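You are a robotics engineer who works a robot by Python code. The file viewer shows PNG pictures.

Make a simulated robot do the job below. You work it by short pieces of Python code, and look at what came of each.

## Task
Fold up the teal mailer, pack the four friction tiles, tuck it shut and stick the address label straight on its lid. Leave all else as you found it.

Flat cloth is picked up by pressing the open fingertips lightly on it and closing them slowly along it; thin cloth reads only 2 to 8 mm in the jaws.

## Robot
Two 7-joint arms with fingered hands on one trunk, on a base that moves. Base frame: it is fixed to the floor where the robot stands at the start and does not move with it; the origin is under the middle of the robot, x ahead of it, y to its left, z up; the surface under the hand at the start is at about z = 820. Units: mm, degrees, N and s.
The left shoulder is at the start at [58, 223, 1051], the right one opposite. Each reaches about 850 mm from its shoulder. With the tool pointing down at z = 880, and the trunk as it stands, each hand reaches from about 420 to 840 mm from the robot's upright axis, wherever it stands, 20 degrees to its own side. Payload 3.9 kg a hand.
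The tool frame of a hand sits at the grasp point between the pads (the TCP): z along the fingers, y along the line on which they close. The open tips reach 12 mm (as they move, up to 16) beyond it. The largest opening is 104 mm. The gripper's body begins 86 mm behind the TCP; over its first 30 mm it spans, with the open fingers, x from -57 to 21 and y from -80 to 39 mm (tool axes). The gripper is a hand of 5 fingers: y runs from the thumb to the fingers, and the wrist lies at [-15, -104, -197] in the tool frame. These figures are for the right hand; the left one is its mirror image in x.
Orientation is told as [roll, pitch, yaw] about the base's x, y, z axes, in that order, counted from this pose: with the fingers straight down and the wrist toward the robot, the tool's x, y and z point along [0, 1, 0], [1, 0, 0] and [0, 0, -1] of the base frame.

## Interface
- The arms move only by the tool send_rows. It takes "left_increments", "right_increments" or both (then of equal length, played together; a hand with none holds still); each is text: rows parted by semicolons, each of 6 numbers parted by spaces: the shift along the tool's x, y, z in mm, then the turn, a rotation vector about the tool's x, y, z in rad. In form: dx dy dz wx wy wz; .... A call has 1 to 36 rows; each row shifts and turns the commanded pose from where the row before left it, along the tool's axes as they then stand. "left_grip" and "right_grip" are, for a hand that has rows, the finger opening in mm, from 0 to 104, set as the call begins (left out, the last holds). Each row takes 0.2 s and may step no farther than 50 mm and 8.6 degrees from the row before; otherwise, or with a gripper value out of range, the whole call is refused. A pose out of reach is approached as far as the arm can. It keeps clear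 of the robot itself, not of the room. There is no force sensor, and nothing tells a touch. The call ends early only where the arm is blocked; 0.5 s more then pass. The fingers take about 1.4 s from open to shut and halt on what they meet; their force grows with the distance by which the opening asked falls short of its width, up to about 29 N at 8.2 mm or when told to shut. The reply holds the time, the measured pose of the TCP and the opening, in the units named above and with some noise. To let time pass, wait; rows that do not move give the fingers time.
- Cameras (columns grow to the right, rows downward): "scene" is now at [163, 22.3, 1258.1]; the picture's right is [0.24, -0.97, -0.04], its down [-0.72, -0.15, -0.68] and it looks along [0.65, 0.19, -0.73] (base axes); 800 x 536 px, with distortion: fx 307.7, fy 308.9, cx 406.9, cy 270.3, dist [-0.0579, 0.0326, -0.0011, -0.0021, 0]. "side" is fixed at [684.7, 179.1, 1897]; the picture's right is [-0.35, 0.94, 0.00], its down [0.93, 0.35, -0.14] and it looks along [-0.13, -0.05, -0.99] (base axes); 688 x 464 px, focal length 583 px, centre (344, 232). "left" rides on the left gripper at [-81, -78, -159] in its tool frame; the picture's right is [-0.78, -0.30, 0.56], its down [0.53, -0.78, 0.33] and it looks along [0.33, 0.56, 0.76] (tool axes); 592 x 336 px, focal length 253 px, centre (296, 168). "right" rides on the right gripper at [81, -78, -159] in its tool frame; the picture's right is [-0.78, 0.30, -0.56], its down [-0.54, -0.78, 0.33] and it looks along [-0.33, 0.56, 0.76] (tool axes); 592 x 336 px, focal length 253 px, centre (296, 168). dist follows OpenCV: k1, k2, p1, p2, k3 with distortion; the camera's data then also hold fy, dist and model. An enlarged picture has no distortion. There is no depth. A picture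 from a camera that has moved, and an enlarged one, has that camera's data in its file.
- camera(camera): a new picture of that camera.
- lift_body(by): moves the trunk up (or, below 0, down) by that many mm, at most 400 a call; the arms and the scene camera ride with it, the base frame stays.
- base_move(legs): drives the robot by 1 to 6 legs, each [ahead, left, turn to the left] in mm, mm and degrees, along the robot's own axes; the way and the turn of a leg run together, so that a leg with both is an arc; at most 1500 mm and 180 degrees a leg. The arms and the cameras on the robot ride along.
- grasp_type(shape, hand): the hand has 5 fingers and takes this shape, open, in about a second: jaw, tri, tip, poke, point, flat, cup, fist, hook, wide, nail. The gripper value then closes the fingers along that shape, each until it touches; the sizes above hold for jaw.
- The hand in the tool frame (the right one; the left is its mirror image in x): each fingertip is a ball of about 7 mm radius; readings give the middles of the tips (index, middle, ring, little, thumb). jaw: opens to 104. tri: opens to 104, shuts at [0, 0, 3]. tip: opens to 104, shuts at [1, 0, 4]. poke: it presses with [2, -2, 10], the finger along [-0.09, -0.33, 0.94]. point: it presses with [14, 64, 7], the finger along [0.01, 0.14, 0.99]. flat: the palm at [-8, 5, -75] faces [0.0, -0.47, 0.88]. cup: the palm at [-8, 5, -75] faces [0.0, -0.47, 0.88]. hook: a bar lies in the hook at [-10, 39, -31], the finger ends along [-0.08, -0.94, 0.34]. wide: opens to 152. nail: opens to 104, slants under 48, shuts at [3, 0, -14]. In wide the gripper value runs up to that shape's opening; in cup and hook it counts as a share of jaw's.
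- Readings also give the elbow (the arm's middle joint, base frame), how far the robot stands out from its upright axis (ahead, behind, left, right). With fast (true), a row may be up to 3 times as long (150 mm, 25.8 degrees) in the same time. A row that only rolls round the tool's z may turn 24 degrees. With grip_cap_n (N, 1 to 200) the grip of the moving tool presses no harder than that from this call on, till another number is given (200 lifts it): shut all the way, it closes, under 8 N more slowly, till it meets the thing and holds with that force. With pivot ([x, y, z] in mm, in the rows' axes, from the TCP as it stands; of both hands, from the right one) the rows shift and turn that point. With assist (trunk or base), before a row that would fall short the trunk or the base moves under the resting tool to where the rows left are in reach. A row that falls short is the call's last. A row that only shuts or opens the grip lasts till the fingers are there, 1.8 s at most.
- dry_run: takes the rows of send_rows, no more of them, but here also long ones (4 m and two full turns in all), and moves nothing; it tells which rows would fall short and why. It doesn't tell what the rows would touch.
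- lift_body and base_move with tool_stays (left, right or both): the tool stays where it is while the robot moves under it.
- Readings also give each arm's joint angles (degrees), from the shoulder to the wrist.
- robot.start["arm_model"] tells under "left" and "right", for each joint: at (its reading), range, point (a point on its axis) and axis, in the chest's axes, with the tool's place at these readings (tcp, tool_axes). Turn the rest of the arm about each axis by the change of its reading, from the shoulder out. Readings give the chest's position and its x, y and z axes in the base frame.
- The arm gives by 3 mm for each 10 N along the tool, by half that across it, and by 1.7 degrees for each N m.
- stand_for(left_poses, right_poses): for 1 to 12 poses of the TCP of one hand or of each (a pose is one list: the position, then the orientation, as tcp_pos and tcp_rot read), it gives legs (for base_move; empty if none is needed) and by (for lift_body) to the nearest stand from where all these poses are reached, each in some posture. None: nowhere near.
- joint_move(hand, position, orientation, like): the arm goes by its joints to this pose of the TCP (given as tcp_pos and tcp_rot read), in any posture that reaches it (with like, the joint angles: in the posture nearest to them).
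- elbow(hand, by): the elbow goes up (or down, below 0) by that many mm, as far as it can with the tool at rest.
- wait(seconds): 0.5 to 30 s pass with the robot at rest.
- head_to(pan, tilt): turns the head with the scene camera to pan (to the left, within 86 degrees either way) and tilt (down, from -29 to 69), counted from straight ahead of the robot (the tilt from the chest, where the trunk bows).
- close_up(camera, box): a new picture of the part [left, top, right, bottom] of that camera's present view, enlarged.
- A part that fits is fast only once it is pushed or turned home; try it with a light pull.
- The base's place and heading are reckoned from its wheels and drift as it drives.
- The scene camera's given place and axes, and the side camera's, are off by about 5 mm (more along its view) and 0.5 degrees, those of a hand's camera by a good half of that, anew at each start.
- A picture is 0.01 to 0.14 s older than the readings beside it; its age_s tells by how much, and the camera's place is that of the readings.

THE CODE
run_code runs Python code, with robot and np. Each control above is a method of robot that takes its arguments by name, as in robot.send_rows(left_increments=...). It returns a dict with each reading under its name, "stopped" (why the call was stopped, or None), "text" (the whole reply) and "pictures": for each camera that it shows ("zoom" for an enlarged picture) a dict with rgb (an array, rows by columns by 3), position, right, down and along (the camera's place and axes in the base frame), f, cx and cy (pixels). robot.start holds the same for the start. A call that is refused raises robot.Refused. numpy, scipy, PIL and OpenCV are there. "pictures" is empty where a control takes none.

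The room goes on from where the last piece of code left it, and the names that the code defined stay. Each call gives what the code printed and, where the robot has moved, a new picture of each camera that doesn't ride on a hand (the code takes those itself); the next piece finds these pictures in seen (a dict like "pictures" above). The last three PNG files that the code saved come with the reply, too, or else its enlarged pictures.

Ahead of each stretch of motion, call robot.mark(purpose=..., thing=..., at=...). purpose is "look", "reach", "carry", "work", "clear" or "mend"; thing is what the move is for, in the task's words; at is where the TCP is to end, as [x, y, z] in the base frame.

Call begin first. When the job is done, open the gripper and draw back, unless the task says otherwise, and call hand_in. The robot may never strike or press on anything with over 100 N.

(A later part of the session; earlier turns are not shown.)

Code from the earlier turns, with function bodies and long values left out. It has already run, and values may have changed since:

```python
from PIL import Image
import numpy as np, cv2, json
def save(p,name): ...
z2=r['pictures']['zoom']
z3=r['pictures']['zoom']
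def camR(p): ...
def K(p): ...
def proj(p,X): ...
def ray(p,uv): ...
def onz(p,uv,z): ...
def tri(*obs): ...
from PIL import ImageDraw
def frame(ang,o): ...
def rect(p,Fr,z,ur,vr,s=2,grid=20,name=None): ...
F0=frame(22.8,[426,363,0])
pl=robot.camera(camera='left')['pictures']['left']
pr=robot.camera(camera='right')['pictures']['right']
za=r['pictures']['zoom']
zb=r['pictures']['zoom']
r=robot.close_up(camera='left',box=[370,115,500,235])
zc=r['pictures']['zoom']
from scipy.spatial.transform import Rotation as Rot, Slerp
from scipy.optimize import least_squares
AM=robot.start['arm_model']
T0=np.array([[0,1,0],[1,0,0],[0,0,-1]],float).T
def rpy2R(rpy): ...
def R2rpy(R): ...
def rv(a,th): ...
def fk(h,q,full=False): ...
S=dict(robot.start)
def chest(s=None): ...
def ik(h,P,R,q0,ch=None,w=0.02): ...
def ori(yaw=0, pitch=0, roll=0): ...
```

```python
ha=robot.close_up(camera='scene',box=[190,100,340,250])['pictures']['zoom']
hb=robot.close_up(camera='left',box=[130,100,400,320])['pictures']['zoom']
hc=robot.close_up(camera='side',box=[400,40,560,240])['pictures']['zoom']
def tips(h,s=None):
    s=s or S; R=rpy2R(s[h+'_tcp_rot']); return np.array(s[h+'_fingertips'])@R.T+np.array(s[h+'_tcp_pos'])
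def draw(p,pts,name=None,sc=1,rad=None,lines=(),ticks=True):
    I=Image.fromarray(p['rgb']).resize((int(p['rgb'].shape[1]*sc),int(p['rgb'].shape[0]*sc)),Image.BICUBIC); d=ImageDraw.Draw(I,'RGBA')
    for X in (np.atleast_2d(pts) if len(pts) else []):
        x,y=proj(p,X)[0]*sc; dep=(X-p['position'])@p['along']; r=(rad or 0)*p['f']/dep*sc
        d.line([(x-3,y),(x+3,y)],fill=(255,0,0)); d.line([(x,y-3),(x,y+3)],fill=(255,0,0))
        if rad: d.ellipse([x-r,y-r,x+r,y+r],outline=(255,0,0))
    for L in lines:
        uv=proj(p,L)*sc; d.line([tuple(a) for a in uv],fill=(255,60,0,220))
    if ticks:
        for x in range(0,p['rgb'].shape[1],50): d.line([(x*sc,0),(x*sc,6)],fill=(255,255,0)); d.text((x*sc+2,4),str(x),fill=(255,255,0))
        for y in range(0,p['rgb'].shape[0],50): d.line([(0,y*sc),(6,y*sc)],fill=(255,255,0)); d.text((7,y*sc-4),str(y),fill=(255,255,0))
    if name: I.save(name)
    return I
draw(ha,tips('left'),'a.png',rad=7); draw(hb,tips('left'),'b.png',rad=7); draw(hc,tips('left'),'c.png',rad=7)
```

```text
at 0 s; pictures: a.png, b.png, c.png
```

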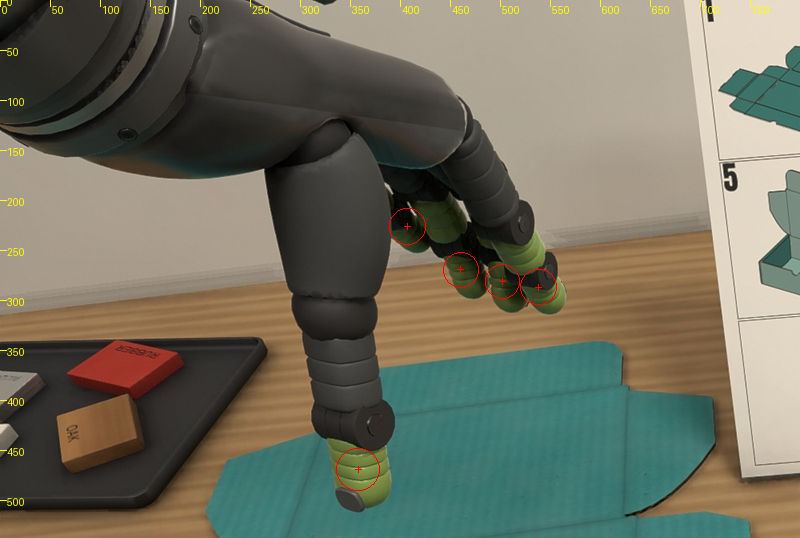

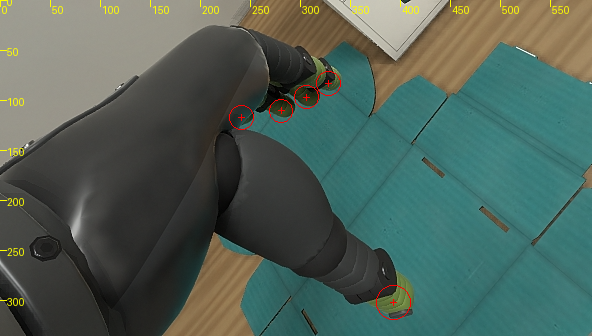

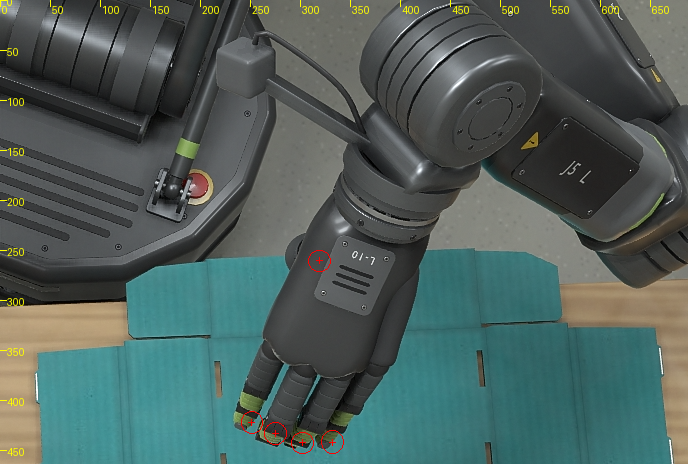

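```python
def totool(h,X,s=None):
    s=s or S; return (np.array(X)-s[h+'_tcp_pos'])@rpy2R(s[h+'_tcp_rot'])
for n,a,b in [('Ttip',(361,484),(396,300)),('TIP',(353,425),(372,278)),('TMCP',(335,315),(318,245)),('TCMC',(320,150),(230,175)),('nail',(349,499),(402,314))]:
    X,e=tri((ha,(a[0]-3,a[1]-15)),(hb,b)); print(n,totool('left',X),e)
for n,a,b in [('Itip',(547,298),(246,420)),('DIP',(538,268),(248,412)),('PIP',(512,225),(256,388)),('MCP',(445,125),(275,338))]:
    X,e=tri((ha,(a[0]-8,a[1]-11)),(hc,(b[0]+4,b[1]))); print(n,totool('left',X),e)
robot.mark(purpose='look',thing='floor beside the bench')
r=robot.head_to(pan=75,tilt=60); S.update(r)
```

```text
Ttip [ -0.8 -59.    1.9] [0.6, 0.6]
TIP [ -2.6 -51.3 -16.5] [1.4, 1.4]
TMCP [ -5.8 -41.3 -50.4] [1.3, 1.3]
TCMC [-17.8 -31.7 -96.8] [1.5, 1.5]
nail [  0.1 -64.7   3.7] [1.2, 1.2]
Itip [-7.6 56.6  2.2] [0.4, 0.4]
DIP [ -9.5  54.4 -12.2] [0.4, 0.4]
PIP [-12.2  43.5 -35.5] [0.3, 0.3]
MCP [-15.8  21.9 -80.4] [0.5, 0.5]
at 2 s; pictures: scene, side
```

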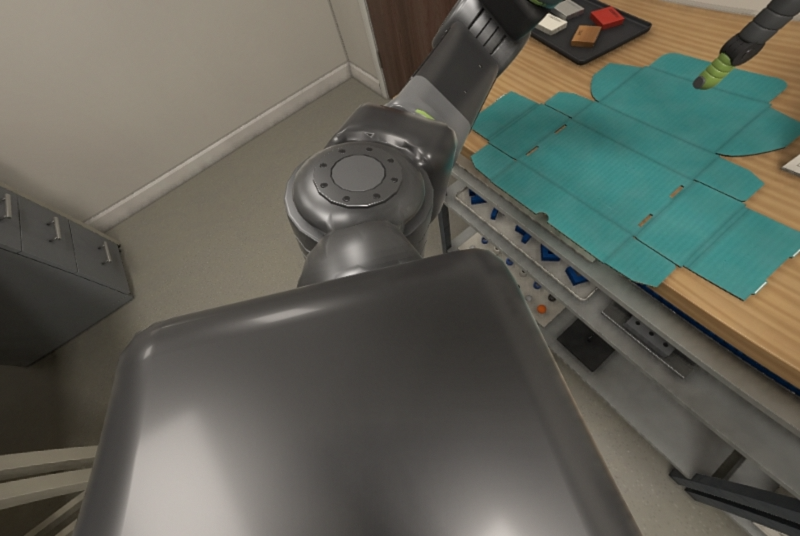

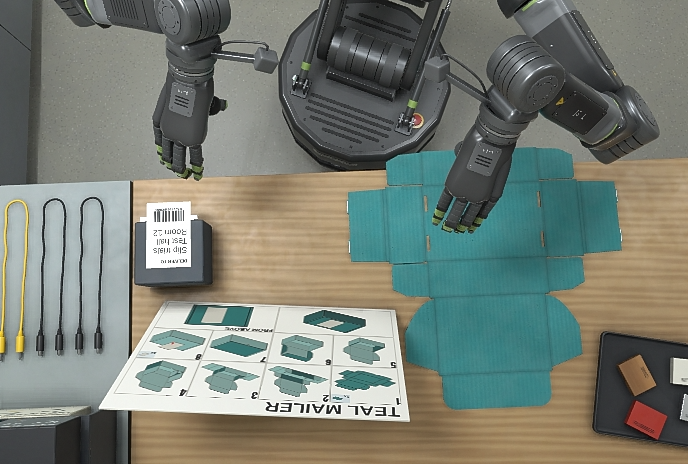

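```python
p=robot.close_up(camera='left',box=[290,260,380,320])['pictures']['zoom']; draw(p,tips('left')[4],'a.png',rad=7)
p=robot.close_up(camera='scene',box=[680,35,770,100])['pictures']['zoom']; draw(p,tips('left')[4],'b.png',rad=7)
p=robot.close_up(camera='side',box=[145,135,215,185])['pictures']['zoom']; draw(p,tips('right'),'c.png',rad=7)
```

```text
at 2 s; pictures: a.png, b.png, c.png
```

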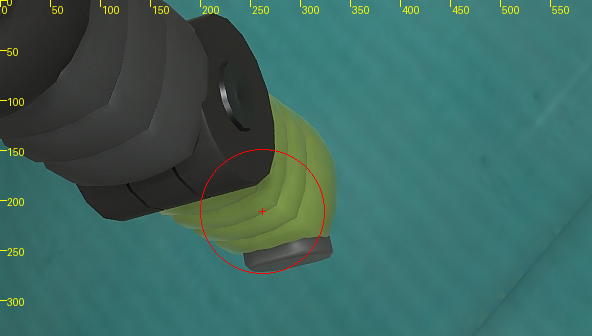

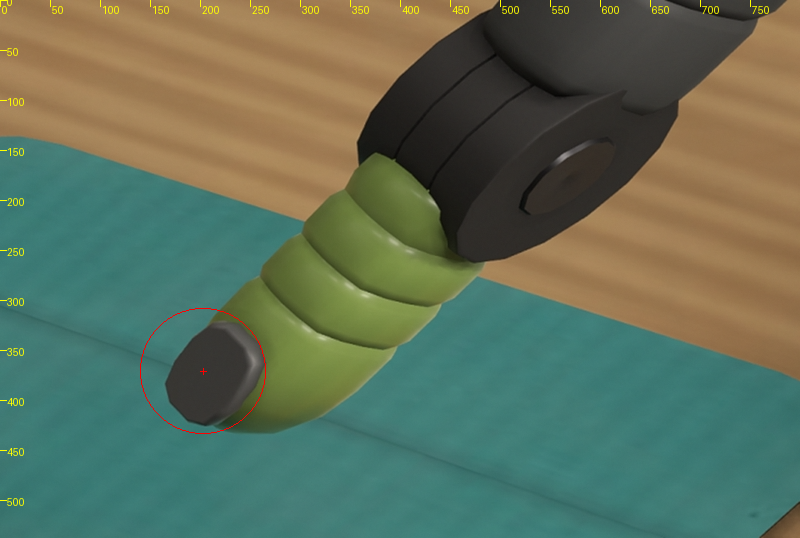

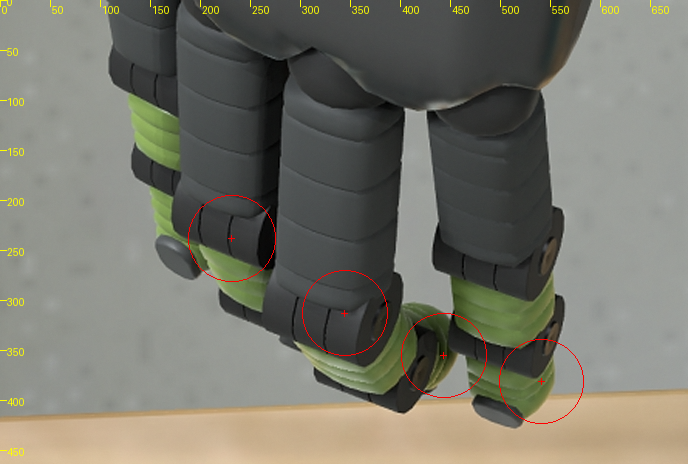

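```python
look75=dict(seen)
robot.mark(purpose='reach',thing='teal mailer',at=[252,584,1038])
r=robot.base_move(legs=[[-22,171,23.0]]); S.update(r); print(r['text'])
r=robot.head_to(pan=0,tilt=32); S.update(r); print(r['text'])
```

```text
clock: 3.8
left_tcp_pos: [243.5, 589.6, 1037.8]
left_tcp_rot: [-0.2, 0.0, 23.3]
left_opening: 103.9
left_shape: jaw
left_fingertips: [[-6.1, 57.8, 3.0], [10.7, 59.3, 3.1], [28.3, 59.6, -0.3], [42.8, 56.5, -19.3], [0.0, -59.1, 2.1]]
left_joint angles: [86.1, 54.1, -31.2, 121.9, 72.8, -115.2, 49.4]
left_elbow: [-10.3, 708.1, 1018.4]
right_tcp_pos: [448.6, 265.8, 1026.4]
right_tcp_rot: [-0.2, 0.0, 23.3]
right_opening: 103.6
right_shape: jaw
right_fingertips: [[5.9, 57.5, 3.0], [-11.3, 59.0, 4.2], [-28.1, 58.6, 0.4], [-43.0, 56.3, -19.2], [-0.2, -58.5, 2.2]]
right_joint angles: [99.4, 30.0, -55.6, 109.9, -117.1, 111.5, -115.2]
right_elbow: [413.0, -40.3, 1061.2]
trunk travel left (down, up): [-175.0, 216.0]
robot x, y, heading: [-57.4, 164.8, 23.5]
stands out: [580.0, 424.0, 564.0, 446.0]
chest position: [-37.8, 174.5, 1056.8]
chest axes: [[0.9056, 0.3894, -0.1682], [-0.3953, 0.9186, -0.0017], [0.1539, 0.068, 0.9857]]
head pan, tilt: [75.0, 60.0]
clock: 5.6
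left_tcp_pos: [245.6, 588.2, 1037.7]
left_tcp_rot: [-0.1, 0.0, 23.3]
left_opening: 103.9
left_shape: jaw
left_fingertips: [[-6.1, 57.8, 3.0], [10.7, 59.3, 3.1], [28.3, 59.6, -0.3], [42.8, 56.5, -19.3], [0.0, -59.1, 2.1]]
left_joint angles: [86.1, 54.1, -31.2, 121.9, 72.8, -115.2, 49.4]
left_elbow: [-10.3, 708.1, 1018.4]
right_tcp_pos: [449.9, 265.5, 1026.9]
right_tcp_rot: [-0.2, 0.0, 23.3]
right_opening: 103.6
right_shape: jaw
right_fingertips: [[5.9, 57.5, 3.0], [-11.3, 59.0, 4.2], [-28.1, 58.6, 0.4], [-43.0, 56.3, -19.2], [-0.2, -58.5, 2.2]]
right_joint angles: [99.4, 30.0, -55.6, 109.9, -117.1, 111.5, -115.2]
right_elbow: [411.5, -38.4, 1060.9]
trunk travel left (down, up): [-175.0, 216.0]
robot x, y, heading: [-57.3, 164.7, 23.5]
stands out: [580.0, 424.0, 563.0, 447.0]
chest position: [-36.9, 172.4, 1057.2]
chest axes: [[0.9056, 0.3893, -0.1685], [-0.3951, 0.9187, -0.0008], [0.1545, 0.0673, 0.9857]]
head pan, tilt: [0.2, 32.0]
at 6 s; pictures: scene, side
```

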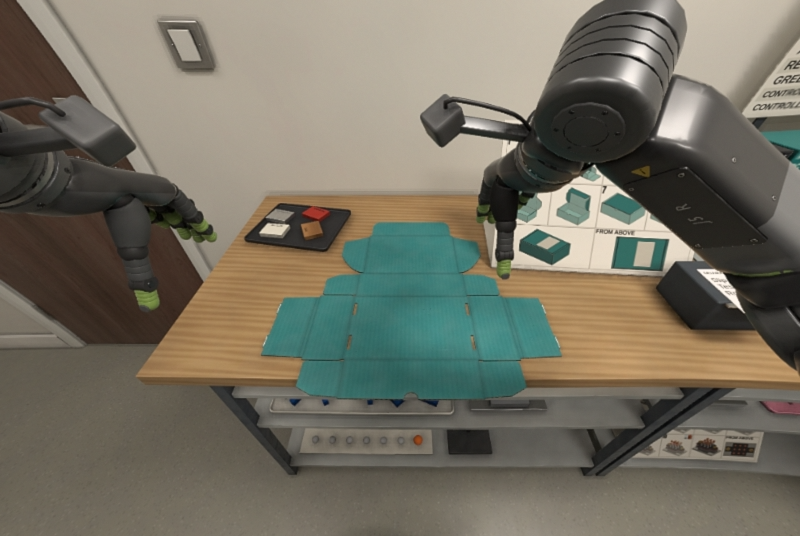

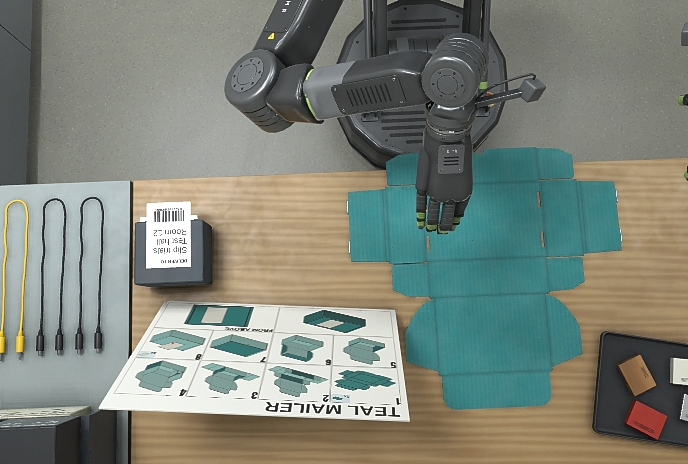

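```python
def cu(cam,box): return robot.close_up(camera=cam,box=[int(round(b)) for b in box])['pictures']['zoom']
def cam(c): return robot.camera(camera=c)['pictures'][c]
cS=cu('scene',[250,205,575,415]); cT=cu('side',[335,135,635,420]); cL=cam('left'); cR=cam('right')
ims=[rect(p,F0,818.5,(-170,360),(-280,280),1.1,40) for p in (cS,cT,cL,cR)]
w,h_=ims[0].size; I=Image.new('RGB',(2*w,2*h_))
for i,m in enumerate(ims): I.paste(m,((i%2)*w,(i//2)*h_))
I.save('a.png')
fL=cu('scene',[110,190,240,320]); fR=cu('scene',[440,170,560,290]); 
I=Image.new('RGB',(1600,538)); I.paste(draw(fL,tips('left'),rad=7),(0,0)); I.paste(draw(fR,tips('right'),rad=7),(800,0)); I.save('b.png')
fT=cu('side',[400,180,490,240]); draw(fT,tips('right'),'c.png',rad=7)
```

```text
at 6 s; pictures: a.png, b.png, c.png
```

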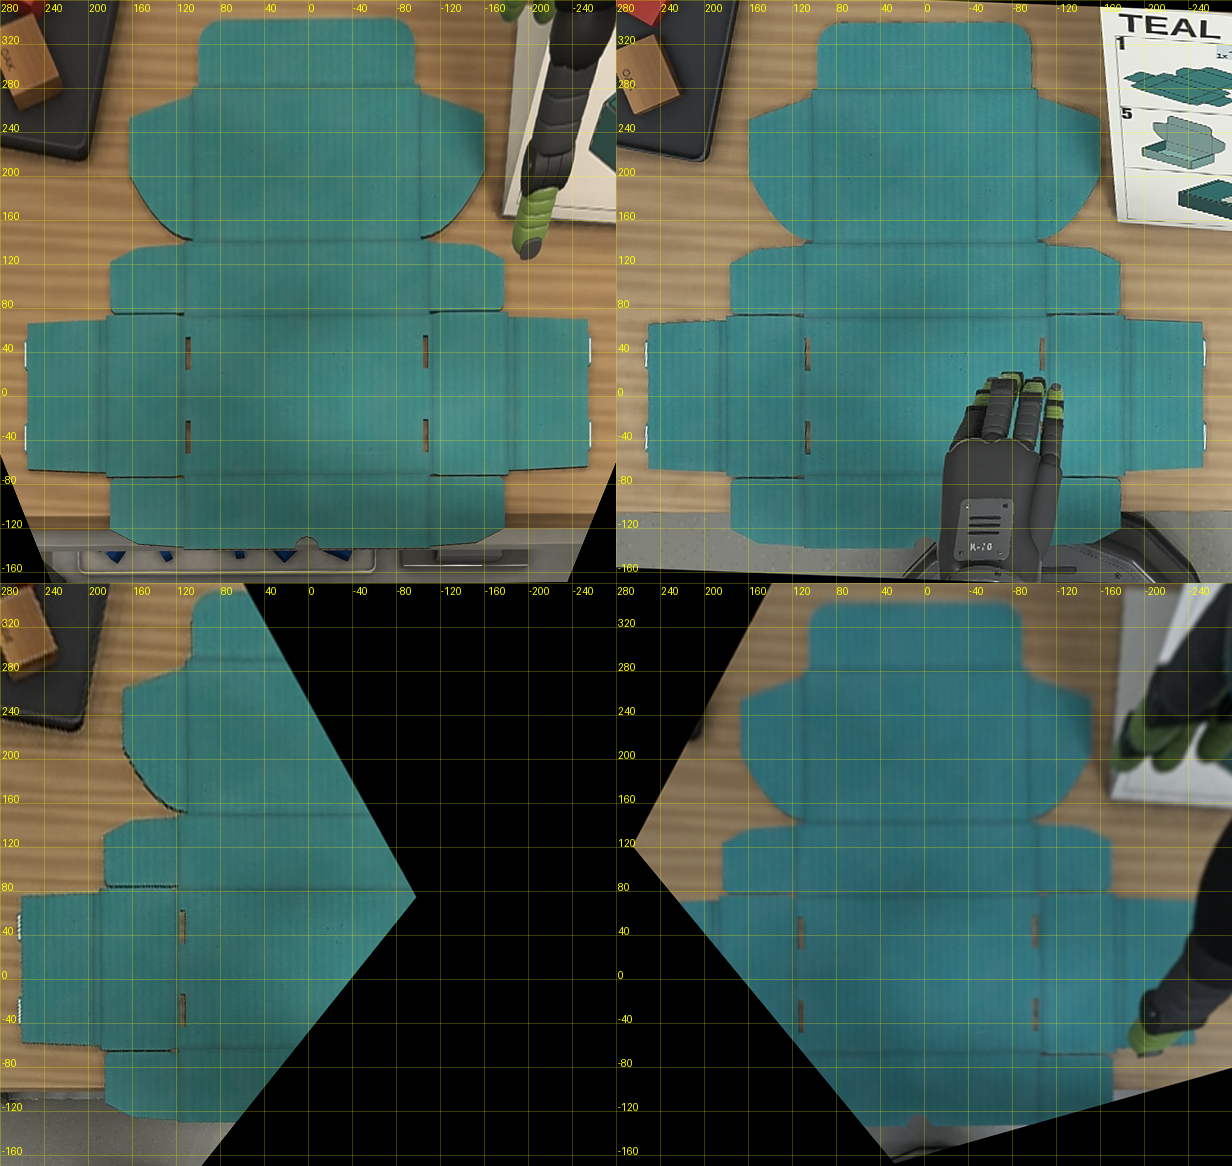

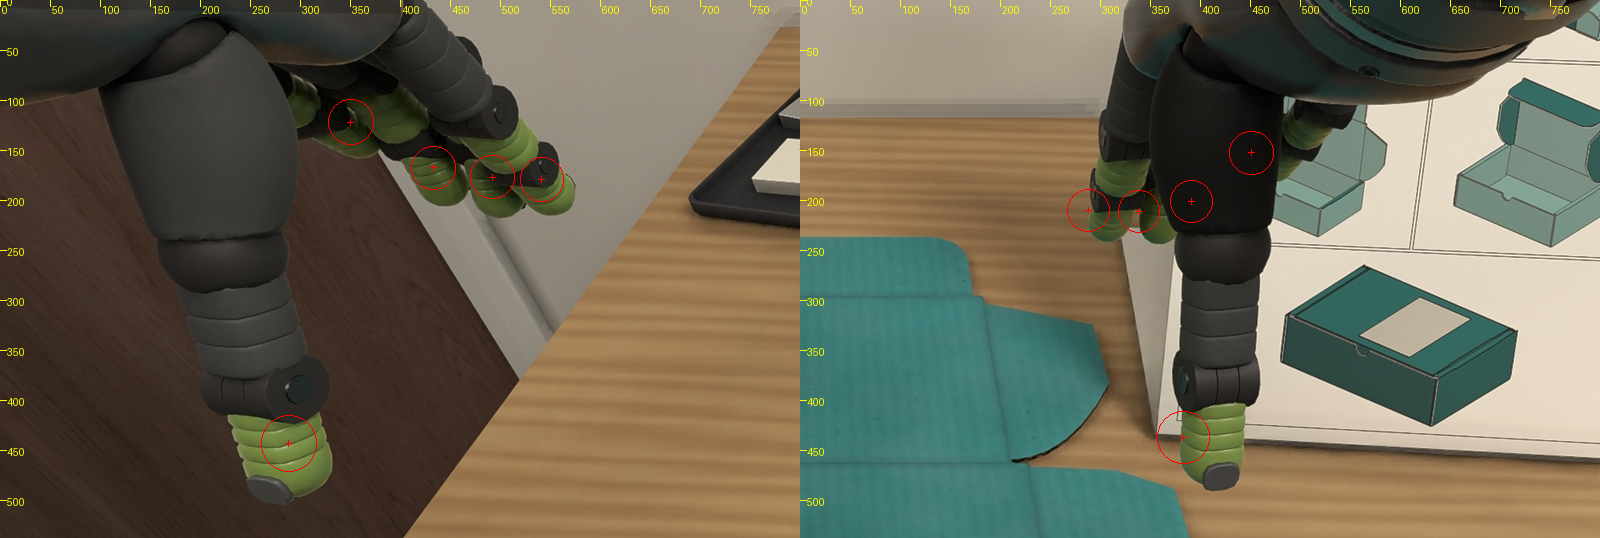

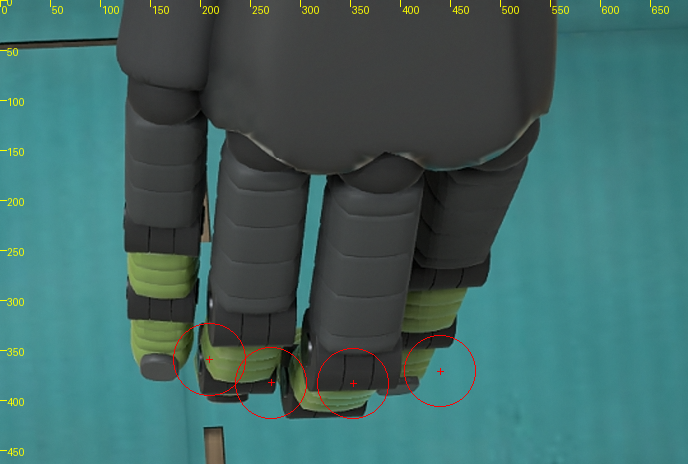

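```python
tR=cu('right',[195,250,315,330]); tL=cu('left',[280,250,400,330])
I=Image.new('RGB',(1184,336)); I.paste(draw(tL,tips('left')[4],rad=7),(0,0)); I.paste(draw(tR,tips('right')[4],rad=7),(592,0)); I.save('a.png')
def teal(I):
    a=np.asarray(I).astype(np.float32); return ((a[...,1]+a[...,2])/2-a[...,0])/(a.sum(2)+30)
feat=[(-67,251),(67,251),(-67,-251),(67,-251),(38,106),(-38,106),(38,-106),(-38,-106),(-130,165),(-130,-165),(128,165),(128,-165),(250,160),(250,-160),(277,100),(277,-100),(332,90),(332,-90)]
ref=teal(rect(z3,F0,818.5,(-200,400),(-320,320),2,0))
def match(p):
    I=rect(p,F0,818.5,(-200,400),(-320,320),2,0); t=teal(I); ok=np.asarray(I).sum(2)>0; out=[]
    for u,v in feat:
        y=int((400-u)*2); x=int((320-v)*2); a=44; m=30
        if not ok[y-a-m:y+a+m,x-a-m:x+a+m].all(): continue
        c=cv2.matchTemplate(cv2.GaussianBlur(t[y-a-m:y+a+m,x-a-m:x+a+m],(0,0),1.5),cv2.GaussianBlur(ref[y-a:y+a,x-a:x+a],(0,0),1.5),cv2.TM_CCOEFF_NORMED)
        _,mx,_,(i,j)=cv2.minMaxLoc(c)
        if mx<0.85 or min(i,j)==0 or max(i,j)==2*m: continue
        di=0.5*(c[j,i-1]-c[j,i+1])/(c[j,i-1]-2*c[j,i]+c[j,i+1]); dj=0.5*(c[j-1,i]-c[j+1,i])/(c[j-1,i]-2*c[j,i]+c[j+1,i])
        du=-(j+dj-m)/2; dv=-(i+di-m)/2
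        X=F0[0]@np.array([u+du,v+dv,0])+F0[1]; X[2]=818.5
        out.append((feat.index((u,v)),proj(p,X)[0],du,dv))
    return out
views=[('scene',1,cS),('side',0,cT),('left',1,cL),('right',1,cR),('scene',0,z2),('side',0,z3),('left',0,pl),('right',0,pr),('scene',0,look75['scene'])]
M=[match(p) for _,_,p in views]
for (n,k,p),m in zip(views,M): print(n,k,len(m),np.array([(a[2],a[3]) for a in m]).mean(0) if m else '')
```

```text
scene 1 14 [2.2 1.8]
side 0 14 [0.3 0. ]
left 1 8 [10.   9.1]
right 1 10 [3.4 7.2]
scene 0 12 [-0.1  0.4]
side 0 16 [-0. -0.]
left 0 7 [10.5  4. ]
right 0 0 
scene 0 3 [13.2 -0.4]
at 6 s; pictures: a.png
```

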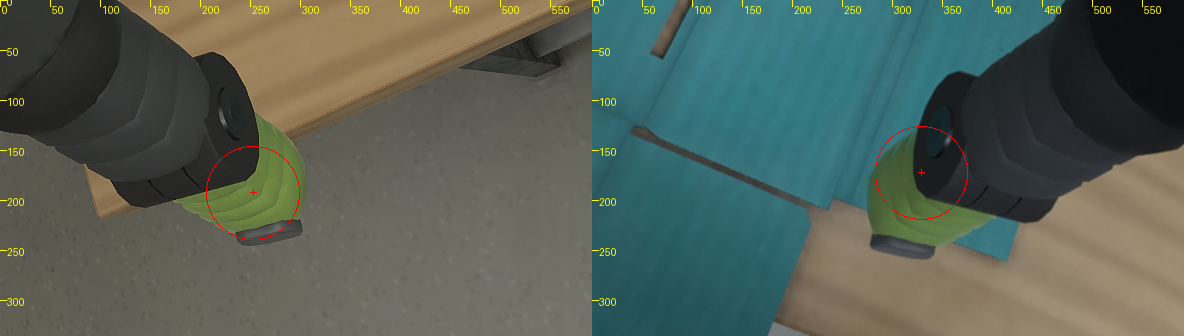

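```python
def corr(p,c):
    q=dict(p); R=camR(p); q['position']=np.array(p['position'])+np.array(c[:3])@R
    R2=Rot.from_rotvec(np.radians(c[3:6])).as_matrix()@R; q['right'],q['down'],q['along']=R2; return q
def drift(p,d):
    q=dict(p); Rz=rv([0,0,1],d[2]); q['position']=Rz@p['position']+[d[0],d[1],0]
    for k in ('right','down','along'): q[k]=Rz@p[k]
    return q
S0=dict(robot.start); S1=dict(S)
tipobs=[('scene',fL,tips('left',S1)[4],(291,465)),('scene',fL,tips('left',S1)[0],(551,193)),('scene',fR,tips('right',S1)[4],(413,458)),('scene',fR,tips('right',S1)[0],(309,221)),
 ('scene',ha,tips('left',S0)[4],(361,484)),('scene',ha,tips('left',S0)[0],(547,298)),('left',tL,tips('left',S1)[4],(259,183)),('right',tR,tips('right',S1)[4],(323,197)),
 ('side',fT,tips('right',S1)[3],(161,347)),('side',fT,tips('right',S1)[0],(397,368))]
names=['scene','side','left','right']
def unpack(x): return {n:x[6*i:6*i+6] for i,n in enumerate(names)},x[24:29],x[29:32]
def res(x):
    C,b,d=unpack(x); R,o=frame(22.8+b[3],[426+b[0],363+b[1],818.5+b[2]]); out=[]
    for (n,k,p),m in zip(views,M):
        q=corr(p,C[n])
        if k==0 and n!='side': q=drift(q,d)
        for i,uv,_,_ in m:
            X=R@np.array([feat[i][0]*(1+b[4]/100),feat[i][1]*(1+b[4]/100),0])+o; dep=(X-q['position'])@q['along']
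            out+=list((proj(q,X)[0]-uv)*dep/q['f']/0.8)
    for n,p,X,uv in tipobs:
        q=corr(p,C[n]); dep=(X-q['position'])@q['along']; out+=list((proj(q,X)[0]-uv)*dep/q['f']/1.0)
    for n in names:
        s=(5,0.5) if n in('scene','side') else (2.7,0.3); out+=list(C[n][:3]/s[0])+list(C[n][3:]/s[1])
    out+=list(d/[4,4,0.4])
    return np.array(out)
s=least_squares(res,np.zeros(32),loss='soft_l1'); CC,b,d=unpack(s.x)
np.set_printoptions(precision=2)
print(CC,b,d,np.sqrt(np.mean(s.fun**2))); print(s.fun[-47:-27])
cov=np.linalg.inv(s.jac.T@s.jac); print(np.sqrt(np.diag(cov))[24:29])
np.set_printoptions(precision=1)
```

```text
{'scene': array([-2.93, -3.48,  5.71, -0.13,  0.32, -0.26]), 'side': array([ 6.  , -1.04, -3.67,  0.25, -0.16, -0.03]), 'left': array([-1.61,  0.92, -2.07,  0.14, -0.3 , -0.05]), 'right': array([ 1.35, -3.  , -2.33,  0.01,  0.05, -0.2 ])} [ 1.14 10.15  3.83 -0.01  0.04] [-0.67  1.16  0.24] 0.6867037443493935
[ 0.59  0.41 -0.65  0.77 -0.93 -1.6  -0.15 -0.45  1.39 -0.24 -0.19 -0.59 -0.41 -1.02  0.38 -1.81  0.5  -0.36 -0.64 -2.33]
[0.85 0.64 1.29 0.1  0.25]
at 6 s; pictures: none, as the robot has not moved
```

```python
WR,WO=frame(22.8,[427.1,373.2,820.3])
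def W(p): return np.array(p,float)@WR.T+WO
def toW(X): return (np.array(X,float)-WO)@WR
def cu(c,box): return corr(robot.close_up(camera=c,box=[int(round(b)) for b in box])['pictures']['zoom'],CC[c])
def cam(c): return corr(robot.camera(camera=c)['pictures'][c],CC[c])
FW=(WR,WO)
sc0=drift(corr(robot.start['pictures']['scene'],CC['scene']),d); sd0=corr(robot.start['pictures']['side'],CC['side'])
for n,a,b_ in [('TL',(342,79),(409.5,421.5)),('BL',(360,234),(395,310))]:
    X,e=tri((sc0,a),(sd0,b_)); print(n,toW(X),e)
def meas(h,s=None):
    s=s or S; return toW(s[h+'_tcp_pos']),WR.T@rpy2R(s[h+'_tcp_rot'])
def chW(): Rc,pc=chest(); return WR.T@Rc,toW(pc)
def ikW(h,P,R,q0=None): return ik(h,P,R,np.array(S[h+'_joint angles']) if q0 is None else np.array(q0,float),chW())
def fkW(h,q):
    Rc,pc=chW(); P,R,pts=fk(h,q,True); return Rc@P+pc,Rc@R,pts@Rc.T+pc
print(chW(),meas('left'),meas('right'))
q0=np.array(S['right_joint angles'])
for P,o in [([-10,-125,120],(90,0)),([-60,-160,150],(70,0)),([-100,-200,180],(45,0))]:
    q1,e=ikW('right',P,ori(*o),[66,28,-39,89,84,-93,-44]); print(P,o,q1,e)
    for t in np.linspace(0,1,9):
        p,R,pts=fkW('right',q0+(q1-q0)*t); print('   ',p,p+R@[0,60,10],p+R@[81,-78,-159],pts[3])
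```

```text
TL [ 309.4 -188.5  264.9] [0.5, 0.5]
BL [ 158.7 -175.8    1.5] [0.3, 0.3]
(array([[ 1. , -0. ,  0.2],
       [ 0. ,  1. ,  0. ],
       [-0.2, -0. ,  1. ]]), array([-505.6,   -5.3,  236.9])) (array([-84. , 268.5, 217.4]), array([[-0.,  1.,  0.],
       [ 1.,  0., -0.],
       [-0., -0., -1.]])) (array([ -20.7, -108.1,  206.6]), array([[-0.,  1.,  0.],
       [ 1.,  0., -0.],
       [-0.,  0., -1.]]))
[-10, -125, 120] (90, 0) [  76.9   28.5  -35.6   88.6   90.4 -101.7  -36.7] 0.0018837171605510484
    [ -23.1 -109.5  208.3] [  36.9 -109.   198.3] [-101.9  -29.2  367.3] [-173.1 -376.   241.2]
    [-82.7   8.6 232.2] [-30.4  32.  211.7] [-111.2  -30.5  420.9] [-172.6 -375.5  227.6]
    [-135.4   67.   343.9] [-96.6 108.3 321.6] [-78.7 -70.6 469.5] [-172.9 -375.   213.9]
    [-106.9   42.7  480.5] [-81.   95.3 464.6] [ -11.8 -126.8  468.3] [-173.8 -374.5  200.2]
    [  8.2 -34.1 542.3] [ 26.7  23.6 537.1] [  46.3 -167.2  405.3] [-175.3 -374.   186.5]
    [ 136.6 -103.9  477. ] [154.6 -45.9 480.5] [  54.4 -176.8  316.2] [-177.5 -373.6  172.9]
    [ 186.5 -127.4  324.6] [206.8 -70.3 328.7] [   9.6 -169.3  254.6] [-180.4 -373.2  159.3]
    [ 122.2 -117.5  181.8] [138.6 -59.  178.8] [ -52.7 -172.3  247.5] [-183.9 -372.9  145.9]
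    [ -10. -125.  120.] [-10. -65. 110.] [ -91. -203.  279.] [-188.1 -372.6  132.6]
[-60, -160, 150] (70, 0) [ 73.7  38.8 -29.8 108.   89.2 -99.8 -11. ] 0.00621057962664912
    [ -23.1 -109.5  208.3] [  36.9 -109.   198.3] [-101.9  -29.2  367.3] [-173.1 -376.   241.2]
    [-89.5   3.6 232.9] [-36.7  25.5 212.2] [-117.5  -36.5  421.4] [-176.1 -382.2  226. ]
    [-154.6   55.6  342.3] [-116.4   95.7  317.1] [-93.4 -80.8 467. ] [-180.1 -388.4  211.1]
    [-144.9   27.2  477.4] [-124.3   80.9  457.6] [ -39.  -135.6  463.2] [-185.  -394.5  196.6]
    [-50.2 -48.6 546.8] [-42.4  11.6 542.3] [   3.5 -170.2  404.5] [-190.8 -400.6  182.6]
    [  66.2 -115.6  500.2] [ 73.1 -56.6 513.1] [  -2.2 -176.4  328.3] [-197.4 -406.7  169.1]
    [ 118.5 -141.5  366.8] [135.5 -86.5 386.6] [ -53.8 -171.5  281.1] [-204.8 -412.7  156.2]
    [  65.8 -141.2  227.3] [ 91.9 -87.2 237.3] [-117.9 -178.3  280.4] [-213.  -418.7  144. ]
    [ -60. -160.  150.] [ -39.4 -103.6  140. ] [-162.8 -205.6  309. ] [-221.9 -424.6  132.5]
[-100, -200, 180] (45, 0) [  73.8   47.2  -23.4  122.    85.6 -103.7   16.4] 0.011400177274313065
    [ -23.1 -109.5  208.3] [  36.9 -109.   198.3] [-101.9  -29.2  367.3] [-173.1 -376.   241.2]
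    [-92.4   1.3 239.2] [-38.7  21.5 218.9] [-121.5  -42.9  426.6] [-179.1 -387.6  226.4]
    [-165.2   47.3  351.6] [-126.6   86.   324.9] [-104.   -93.2  471.7] [-186.3 -399.1  212.3]
    [-169.8   12.   486.8] [-152.2   66.   465. ] [ -61.1 -148.2  465.1] [-194.6 -410.3  199. ]
    [-93.1 -67.5 559.9] [-92.8  -6.7 557.3] [ -35.6 -177.4  409.8] [-204.1 -421.3  186.6]
    [   9.2 -135.7  525.4] [  8.8 -78.8 546.9] [ -56.6 -179.2  347.4] [-214.6 -432.   175.2]
    [  59.2 -165.3  406.4] [  76.  -116.9  439.1] [-113.4 -174.4  316.7] [-225.9 -442.4  165. ]
    [  15.7 -173.4  270.4] [  53.  -129.7  290.5] [-172.  -180.4  321.9] [-238.1 -452.5  155.9]
    [-100. -200.  180.] [ -57.5 -157.6  170. ] [-212.4 -197.9  339. ] [-250.9 -462.3  148.1]
at 6 s; pictures: none, as the robot has not moved
```

```python
def upd(r):
    S.update({k:v for k,v in r.items() if k not in('pictures','text')}); return r
def ypr(R):
    M=R@T0.T; a=Rot.from_matrix(M).as_euler('ZYX',degrees=True); return np.array([a[0],-a[1],a[2]])
def tipsW(h): return toW(tips(h))
def show(*hs):
    for h in hs or ('left','right'):
        P,R=meas(h); s=f"{h} P{P} ypr{ypr(R)} open {S[h+'_opening']} q{np.array(S[h+'_joint angles']).round().astype(int)}"
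        if h in CMD: s+=f" err{P-CMD[h][0]} {np.degrees(Rot.from_matrix(R@CMD[h][1].T).as_rotvec())}"
        print(s); t=tipsW(h); print('    tips I',t[0],'M',t[1],'R',t[2],'L',t[3],'T',t[4])
    if S.get('stopped'): print('STOPPED',S['stopped'])
CMD={}
def mark(p,t,at=None):
    robot.mark(purpose=p,thing=t,at=[round(float(a),1) for a in W(at)]) if at is not None else robot.mark(purpose=p,thing=t)
def jmove(h,P,R,like):
    r=upd(robot.joint_move(hand=h,position=[float(a) for a in W(P)],orientation=[float(a) for a in R2rpy(WR@R)],like=[float(a) for a in like])); CMD[h]=(np.array(P,float),R); return r
P=[-15,-125,110]; q1,e=ikW('right',P,ori(85,0),[72,28,-39,89,84,-93,-44]); print(q1,e)
mark('reach','teal mailer',P)
r=jmove('right',P,ori(85,0),q1); print(r['text'][:200])
CMD['left']=meas('left')
r=upd(robot.grasp_type(shape='nail',hand='left')); show(); print(S['left_fingertips'])
```

```text
[ 75.   30.8 -36.4  92.9  89.  -98.3 -31.5] 0.0019941420294014613
clock: 12.0
left_tcp_pos: [245.6, 588.0, 1037.8]
left_tcp_rot: [-0.1, 0.0, 23.3]
left_opening: 103.9
left_shape: jaw
left_fingertips: [[-6.1, 57.8, 3.0], [10.7, 59.3, 3.1], [28.3, 59.6, -0.3], [42.8, 
left P[-84.1 268.4 217.6] ypr[ 0.5  0.  -0.1] open 98.4 q[  86   54  -31  122   73 -115   49] err[0.  0.  0.1] [0. 0. 0.]
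    tips I [-26.2 267.8 215.4] M [-88.6 277.1 263.2] R [-91.2 293.1 272. ] L [-93.  306.3 274.4] T [-143.2  267.8  215.5]
right P[ -15.  -124.7  108.4] ypr[84.8 -0.1  0. ] open 103.6 q[ 78  34 -42  93  93 -94 -31] err[-0.   0.3 -1.6] [-0.1  0.  -0.2]
    tips I [-15.7 -66.9 105.3] M [  1.6 -67.  104.1] R [ 18.3 -68.9 107.9] L [ 32.9 -72.5 127.5] T [ -20.1 -183.   106.3]
[[-1.1, 57.9, 2.2], [8.7, -4.4, -45.6], [24.7, -6.9, -54.4], [37.9, -8.6, -56.9], [0.0, -59.1, 2.1]]
at 13 s; pictures: scene, side
```

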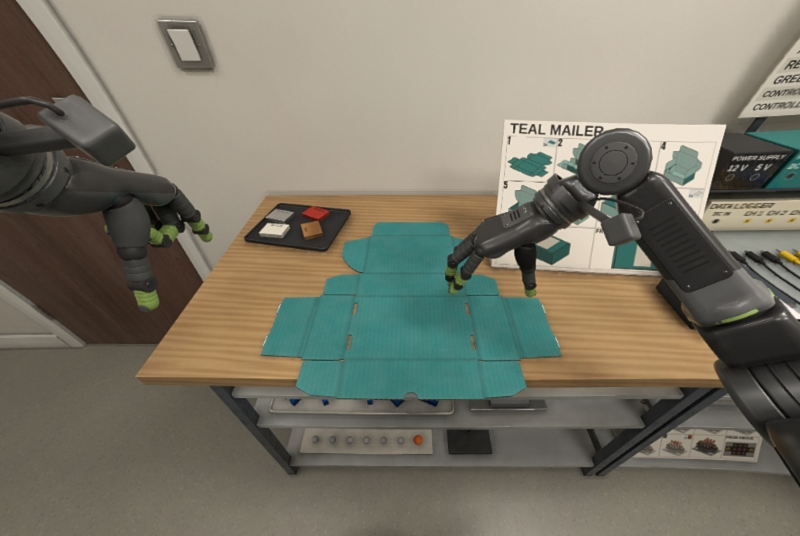

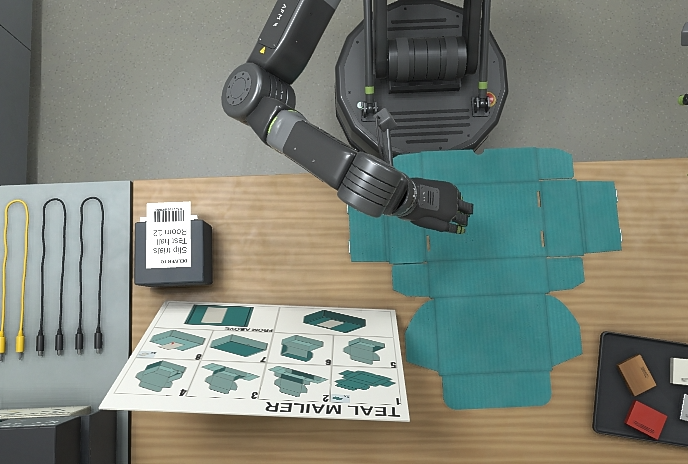

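```python
from scipy.interpolate import PchipInterpolator
def dense(h,wps,step=35,ang=7.5):
    P0,R0=CMD[h]; out=[]
    for wp in wps:
        P,R=np.array(wp[0],float),(wp[1] if wp[1] is not None else R0)
        a=np.degrees(np.linalg.norm(Rot.from_matrix(R0.T@R).as_rotvec()))
        n=wp[2] if len(wp)>2 else int(np.ceil(max(np.linalg.norm(P-P0)/step,a/ang,1e-6)))
        rvv=Rot.from_matrix(R0.T@R).as_rotvec()
        for i in range(1,n+1): out.append((P0+(P-P0)*i/n,R0@Rot.from_rotvec(rvv*i/n).as_matrix()))
        P0,R0=P,R
    return out
def smooth(h,wps,step=38,ang=7.5,n=None,start=None):
    # flowing curve through the waypoints, easing in and out
    P0,R0=start or CMD[h]; Ps=[P0];Rs=[R0]
    for wp in wps: Ps.append(np.array(wp[0],float)); Rs.append(wp[1] if wp[1] is not None else Rs[-1])
    t=[0]
    for i in range(1,len(Ps)): t.append(t[-1]+max(np.linalg.norm(Ps[i]-Ps[i-1])/step,np.degrees(np.linalg.norm(Rot.from_matrix(Rs[i-1].T@Rs[i]).as_rotvec()))/ang,0.05))
    f=PchipInterpolator(t,np.array(Ps)); sl=Slerp(t,Rot.from_matrix(np.array(Rs)))
    n=n or int(np.ceil(t[-1]))+1
    while True:
        wgt=np.ones(n); 
        if n>2: wgt[0]=wgt[-1]=0.55
        ts=np.minimum(np.cumsum(wgt)/wgt.sum()*t[-1],t[-1]); out=[(f(x),sl(x).as_matrix()) for x in ts]
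        pp=[(P0,R0)]+out
        if all(np.linalg.norm(a[0]-b_[0])<49 and np.linalg.norm(Rot.from_matrix(a[1].T@b_[1]).as_rotvec())<0.147 for a,b_ in zip(pp,pp[1:])): return out
        n+=1
def torows(h,poses,start=None):
    P0,R0=start or CMD[h]; rows=[]
    for P,R in poses:
        rows.append(' '.join([f'{x:.3f}' for x in R0.T@(P-P0)]+[f'{x:.5f}' for x in Rot.from_matrix(R0.T@R).as_rotvec()])); P0,R0=P,R
    return '; '.join(rows)
def pad(L,Rr):
    if L and Rr:
        n=max(len(L),len(Rr)); L=L+[L[-1]]*(n-len(L)); Rr=Rr+[Rr[-1]]*(n-len(Rr))
    return L,Rr
def dry(L=None,R=None):
    L,R=pad(L,R); kw={}
    if L: kw['left_increments']=torows('left',L)
    if R: kw['right_increments']=torows('right',R)
    return robot.dry_run(**kw)['text']
def go(L=None,R=None,lg=None,rg=None,quiet=False,**kw):
    L,R=pad(L,R)
    if L: kw['left_increments']=torows('left',L)
    if R: kw['right_increments']=torows('right',R)
    if lg is not None: kw['left_grip']=lg
    if rg is not None: kw['right_grip']=rg
    r=upd(robot.send_rows(**kw))
    if L: CMD['left']=L[-1]
    if R: CMD['right']=R[-1]
    if r.get('stopped'): print(r['text'])
    if not quiet: show(*([ 'left'] if L else [])+(['right'] if R else []))
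    return r
def at(tool_pt,Pw,R): return (np.array(Pw,float)-R@np.array(tool_pt,float),R)
RL=ori(-15,22)
L=smooth('left',[at([0,-27,-8],[-165,60,15],RL)]); Rr=smooth('right',[([0,-105,20],ori(90,0))],n=len(L))
print(len(L),dry(L,Rr))
```

```text
9 left hand would fall short: row 5, 6, 7, 8, 9 (row 5: joint 4 at its end (1 is at the shoulder); short by 24.0 mm and 2.0 degrees; the last pose is in reach with the trunk moved by 50.0 mm; with assist the robot looks for a place from which the rows are in reach)
left fingertips at the last pose, as now bent (base frame): [[332.0, 374.0, 859.0], [256.0, 374.0, 880.0], [248.0, 389.0, 886.0], [243.0, 400.0, 888.0], [224.0, 360.0, 815.0]]
right fingertips at the last pose, as now bent (base frame): [[440.0, 328.0, 837.0], [455.0, 335.0, 836.0], [471.0, 342.0, 840.0], [485.0, 346.0, 859.0], [491.0, 222.0, 838.0]]
at 13 s; pictures: scene, side
```

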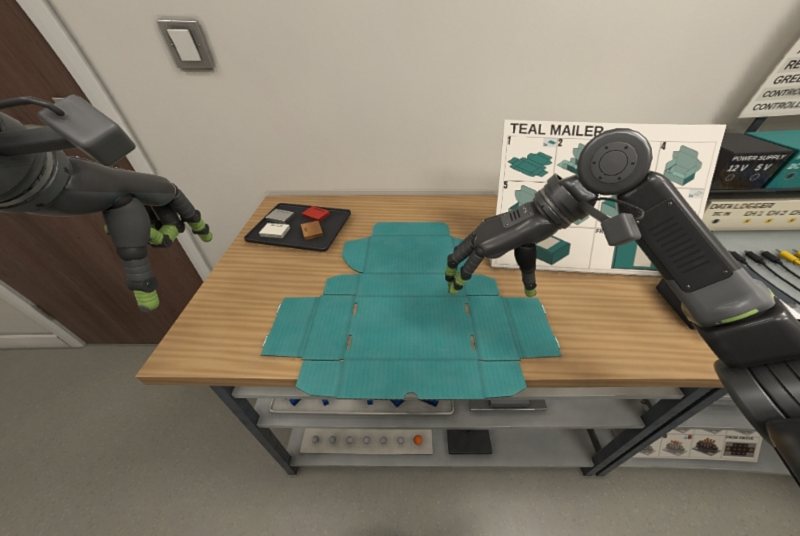

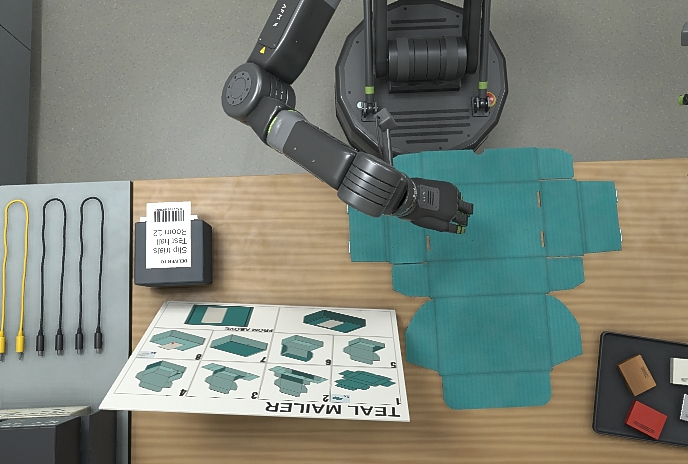

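```python
for yaw,pit,v in [(0,22,35),(0,30,35),(10,22,35),(0,15,35),(-10,35,35)]:
    RL=ori(yaw,pit); L=smooth('left',[at([0,-27,-8],[-130,120,80],ori(yaw,pit*0.7)),at([0,-27,-8],[-160,v,10],RL),at([0,-27,-8],[-150,v,-12],RL)])
    print(yaw,pit,ikW('left',*L[-1]),dry(L).split('\n')[0])
```

```text
0 22 (array([  63.3,   23.6,  -83.5,  138.4,   -2.9, -114. ,   82.6]), np.float64(0.023330186268438618)) left hand would fall short: row 6 (row 6: joint 4 at its end (1 is at the shoulder); short by 12.0 mm and 1.0 degrees; another posture of the arm reaches the last pose; with assist the robot looks for a place from which the rows are in reach)
0 30 (array([  62.7,   23.7,  -89.9,  139.1,  -15.3, -114.2,   83.3]), np.float64(0.026407958328428332)) left hand would fall short: row 5, 6, 7, 8, 9 (row 5: joint 4 at its end (1 is at the shoulder); short by 25.0 mm and 3.0 degrees; another posture of the arm reaches the last pose; with assist the robot looks for a place from which the rows are in reach)
10 22 (array([  35.8,   10.1,  -62.4,  135.2,  -31. , -115. ,   54.2]), np.float64(0.044487720880791386)) every row is in reach
0 15 (array([  63.8,   23.5,  -78.3,  136.9,    7.5, -113.7,   82. ]), np.float64(0.020216284626367372)) every row is in reach
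-10 35 (array([ 54.6,  30.7, -86.4, 141.9, -24.1, -98.1,  75.3]), np.float64(0.029551693530680156)) left hand would fall short: row 5, 6, 7, 8, 9 (row 5: joint 4 at its end (1 is at the shoulder); short by 38.0 mm and 5.0 degrees; another posture of the arm reaches the last pose; with assist the robot looks for a place from which the rows are in reach)
at 13 s; pictures: scene, side
```

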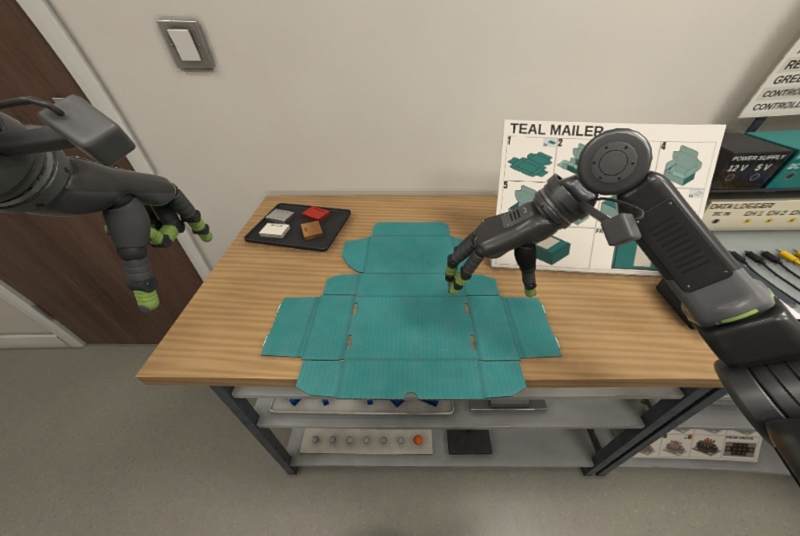

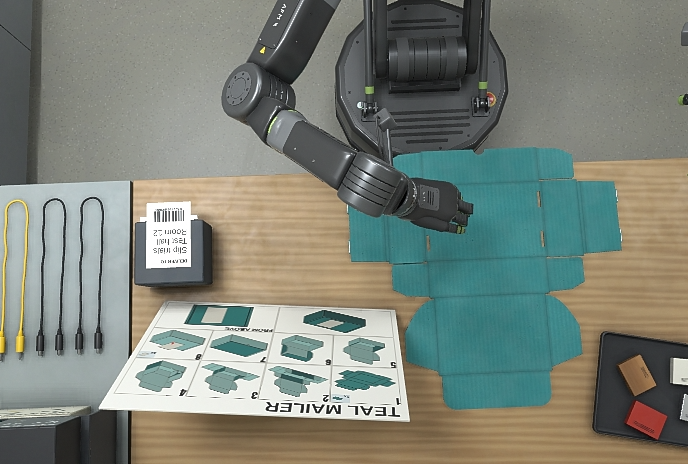

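```python
RL=ori(5,20); L=smooth('left',[at([0,-27,-8],[-120,120,80],ori(5,12)),at([0,-27,-8],[-152,35,20],RL)]); Rr=smooth('right',[([0,-105,20],ori(90,0))],n=len(L))
t=dry(L,Rr); print(t.split('\n')[0])
if t.startswith('every'):
    mark('reach','front wall of the mailer',L[-1][0]); go(L,Rr,lg=46); print(S['left_fingertips'])
    p=cu('scene',[290,330,470,450]); draw(p,np.r_[tips('left'),tips('right')],'a.png',rad=7)
    p=cu('left',[220,100,400,260]); draw(p,tips('left'),'b.png',rad=7)
```

```text
every row is in reach
left P[-126.8   37.2   22.6] ypr[ 5.1 19.7 -0.2] open 45.4 q[  97   18 -102  139   30 -116  117] err[-2.8 -0.2  0.9] [-0.2  0.3  0. ]
    tips I [-103.1   38.2   45.9] M [-147.4   45.1   65.7] R [-153.7   60.5   71.1] L [-157.8   71.    77.2] T [-160.9   32.8   26.9]
right P[   0.2 -105.1   18.7] ypr[89.9 -0.1  0.1] open 103.6 q[ 71  31 -47  88  89 -88 -43] err[ 0.2 -0.1 -1.3] [-0.1  0.1 -0.1]
    tips I [ -5.6 -47.6  15.6] M [ 11.6 -46.1  14.4] R [ 28.4 -46.5  18.1] L [ 43.3 -48.8  37.7] T [   0.3 -163.6   16.6]
[[-1.2, 30.1, -14.0], [9.5, -4.1, -47.3], [25.4, -7.0, -54.1], [36.2, -7.9, -60.9], [-1.4, -30.9, -15.6]]
at 16 s; pictures: scene, side, a.png, b.png
```

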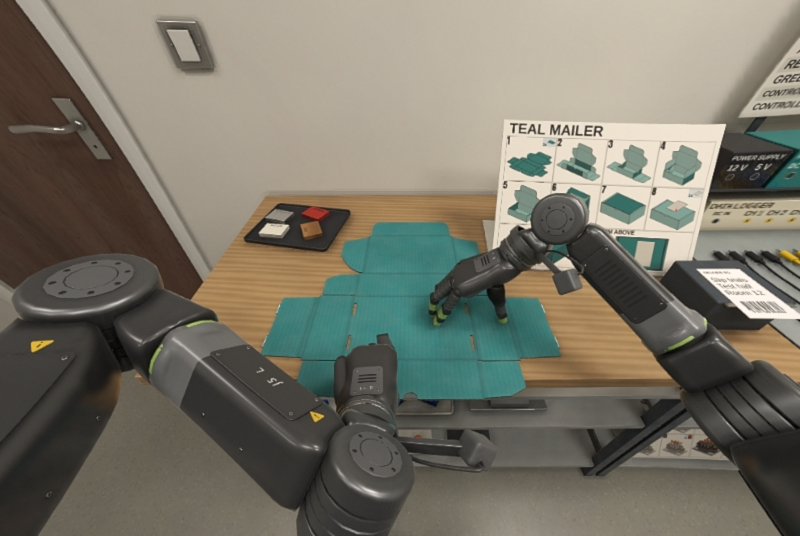

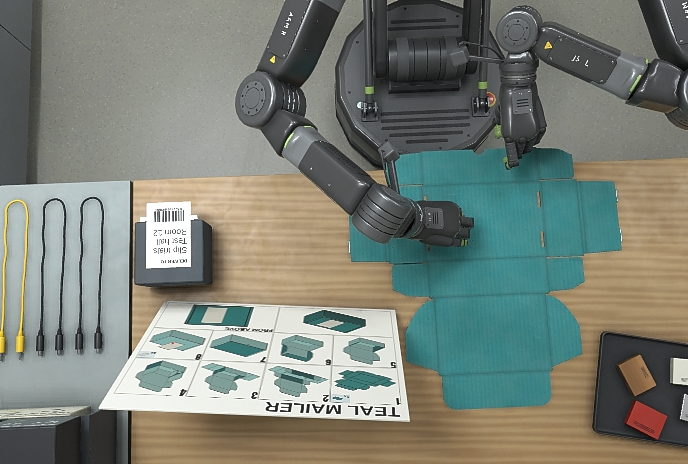

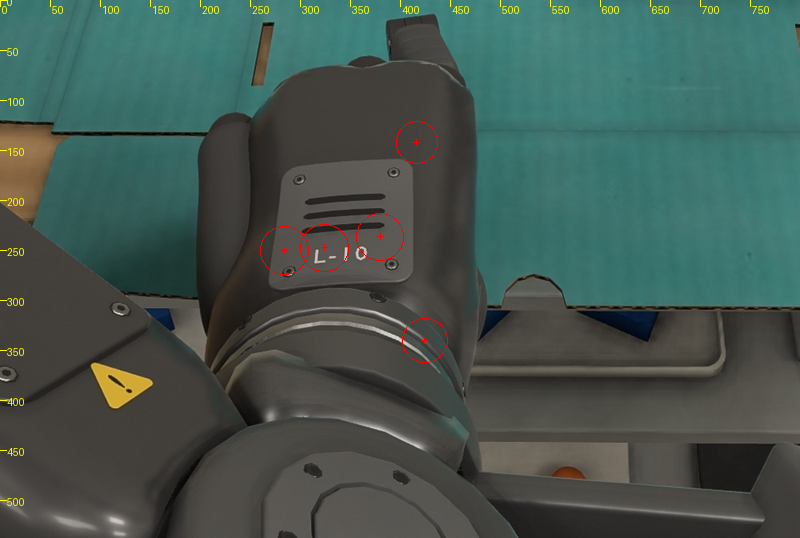

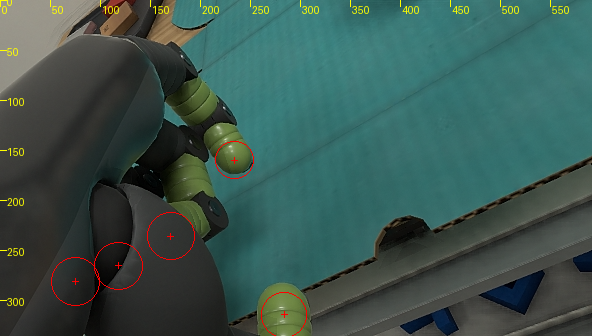

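```python
pn=cu('left',[230,200,400,300]); draw(pn,tips('left'),'a.png',rad=7,sc=1.5)
pn2=cu('left',[250,110,340,200]); draw(pn2,tips('left'),'b.png',rad=7,sc=1.5)
p=cam('right'); draw(p,np.r_[tips('left'),tips('right')],'c.png',rad=7,sc=1.5)
```

```text
at 16 s; pictures: a.png, b.png, c.png
```

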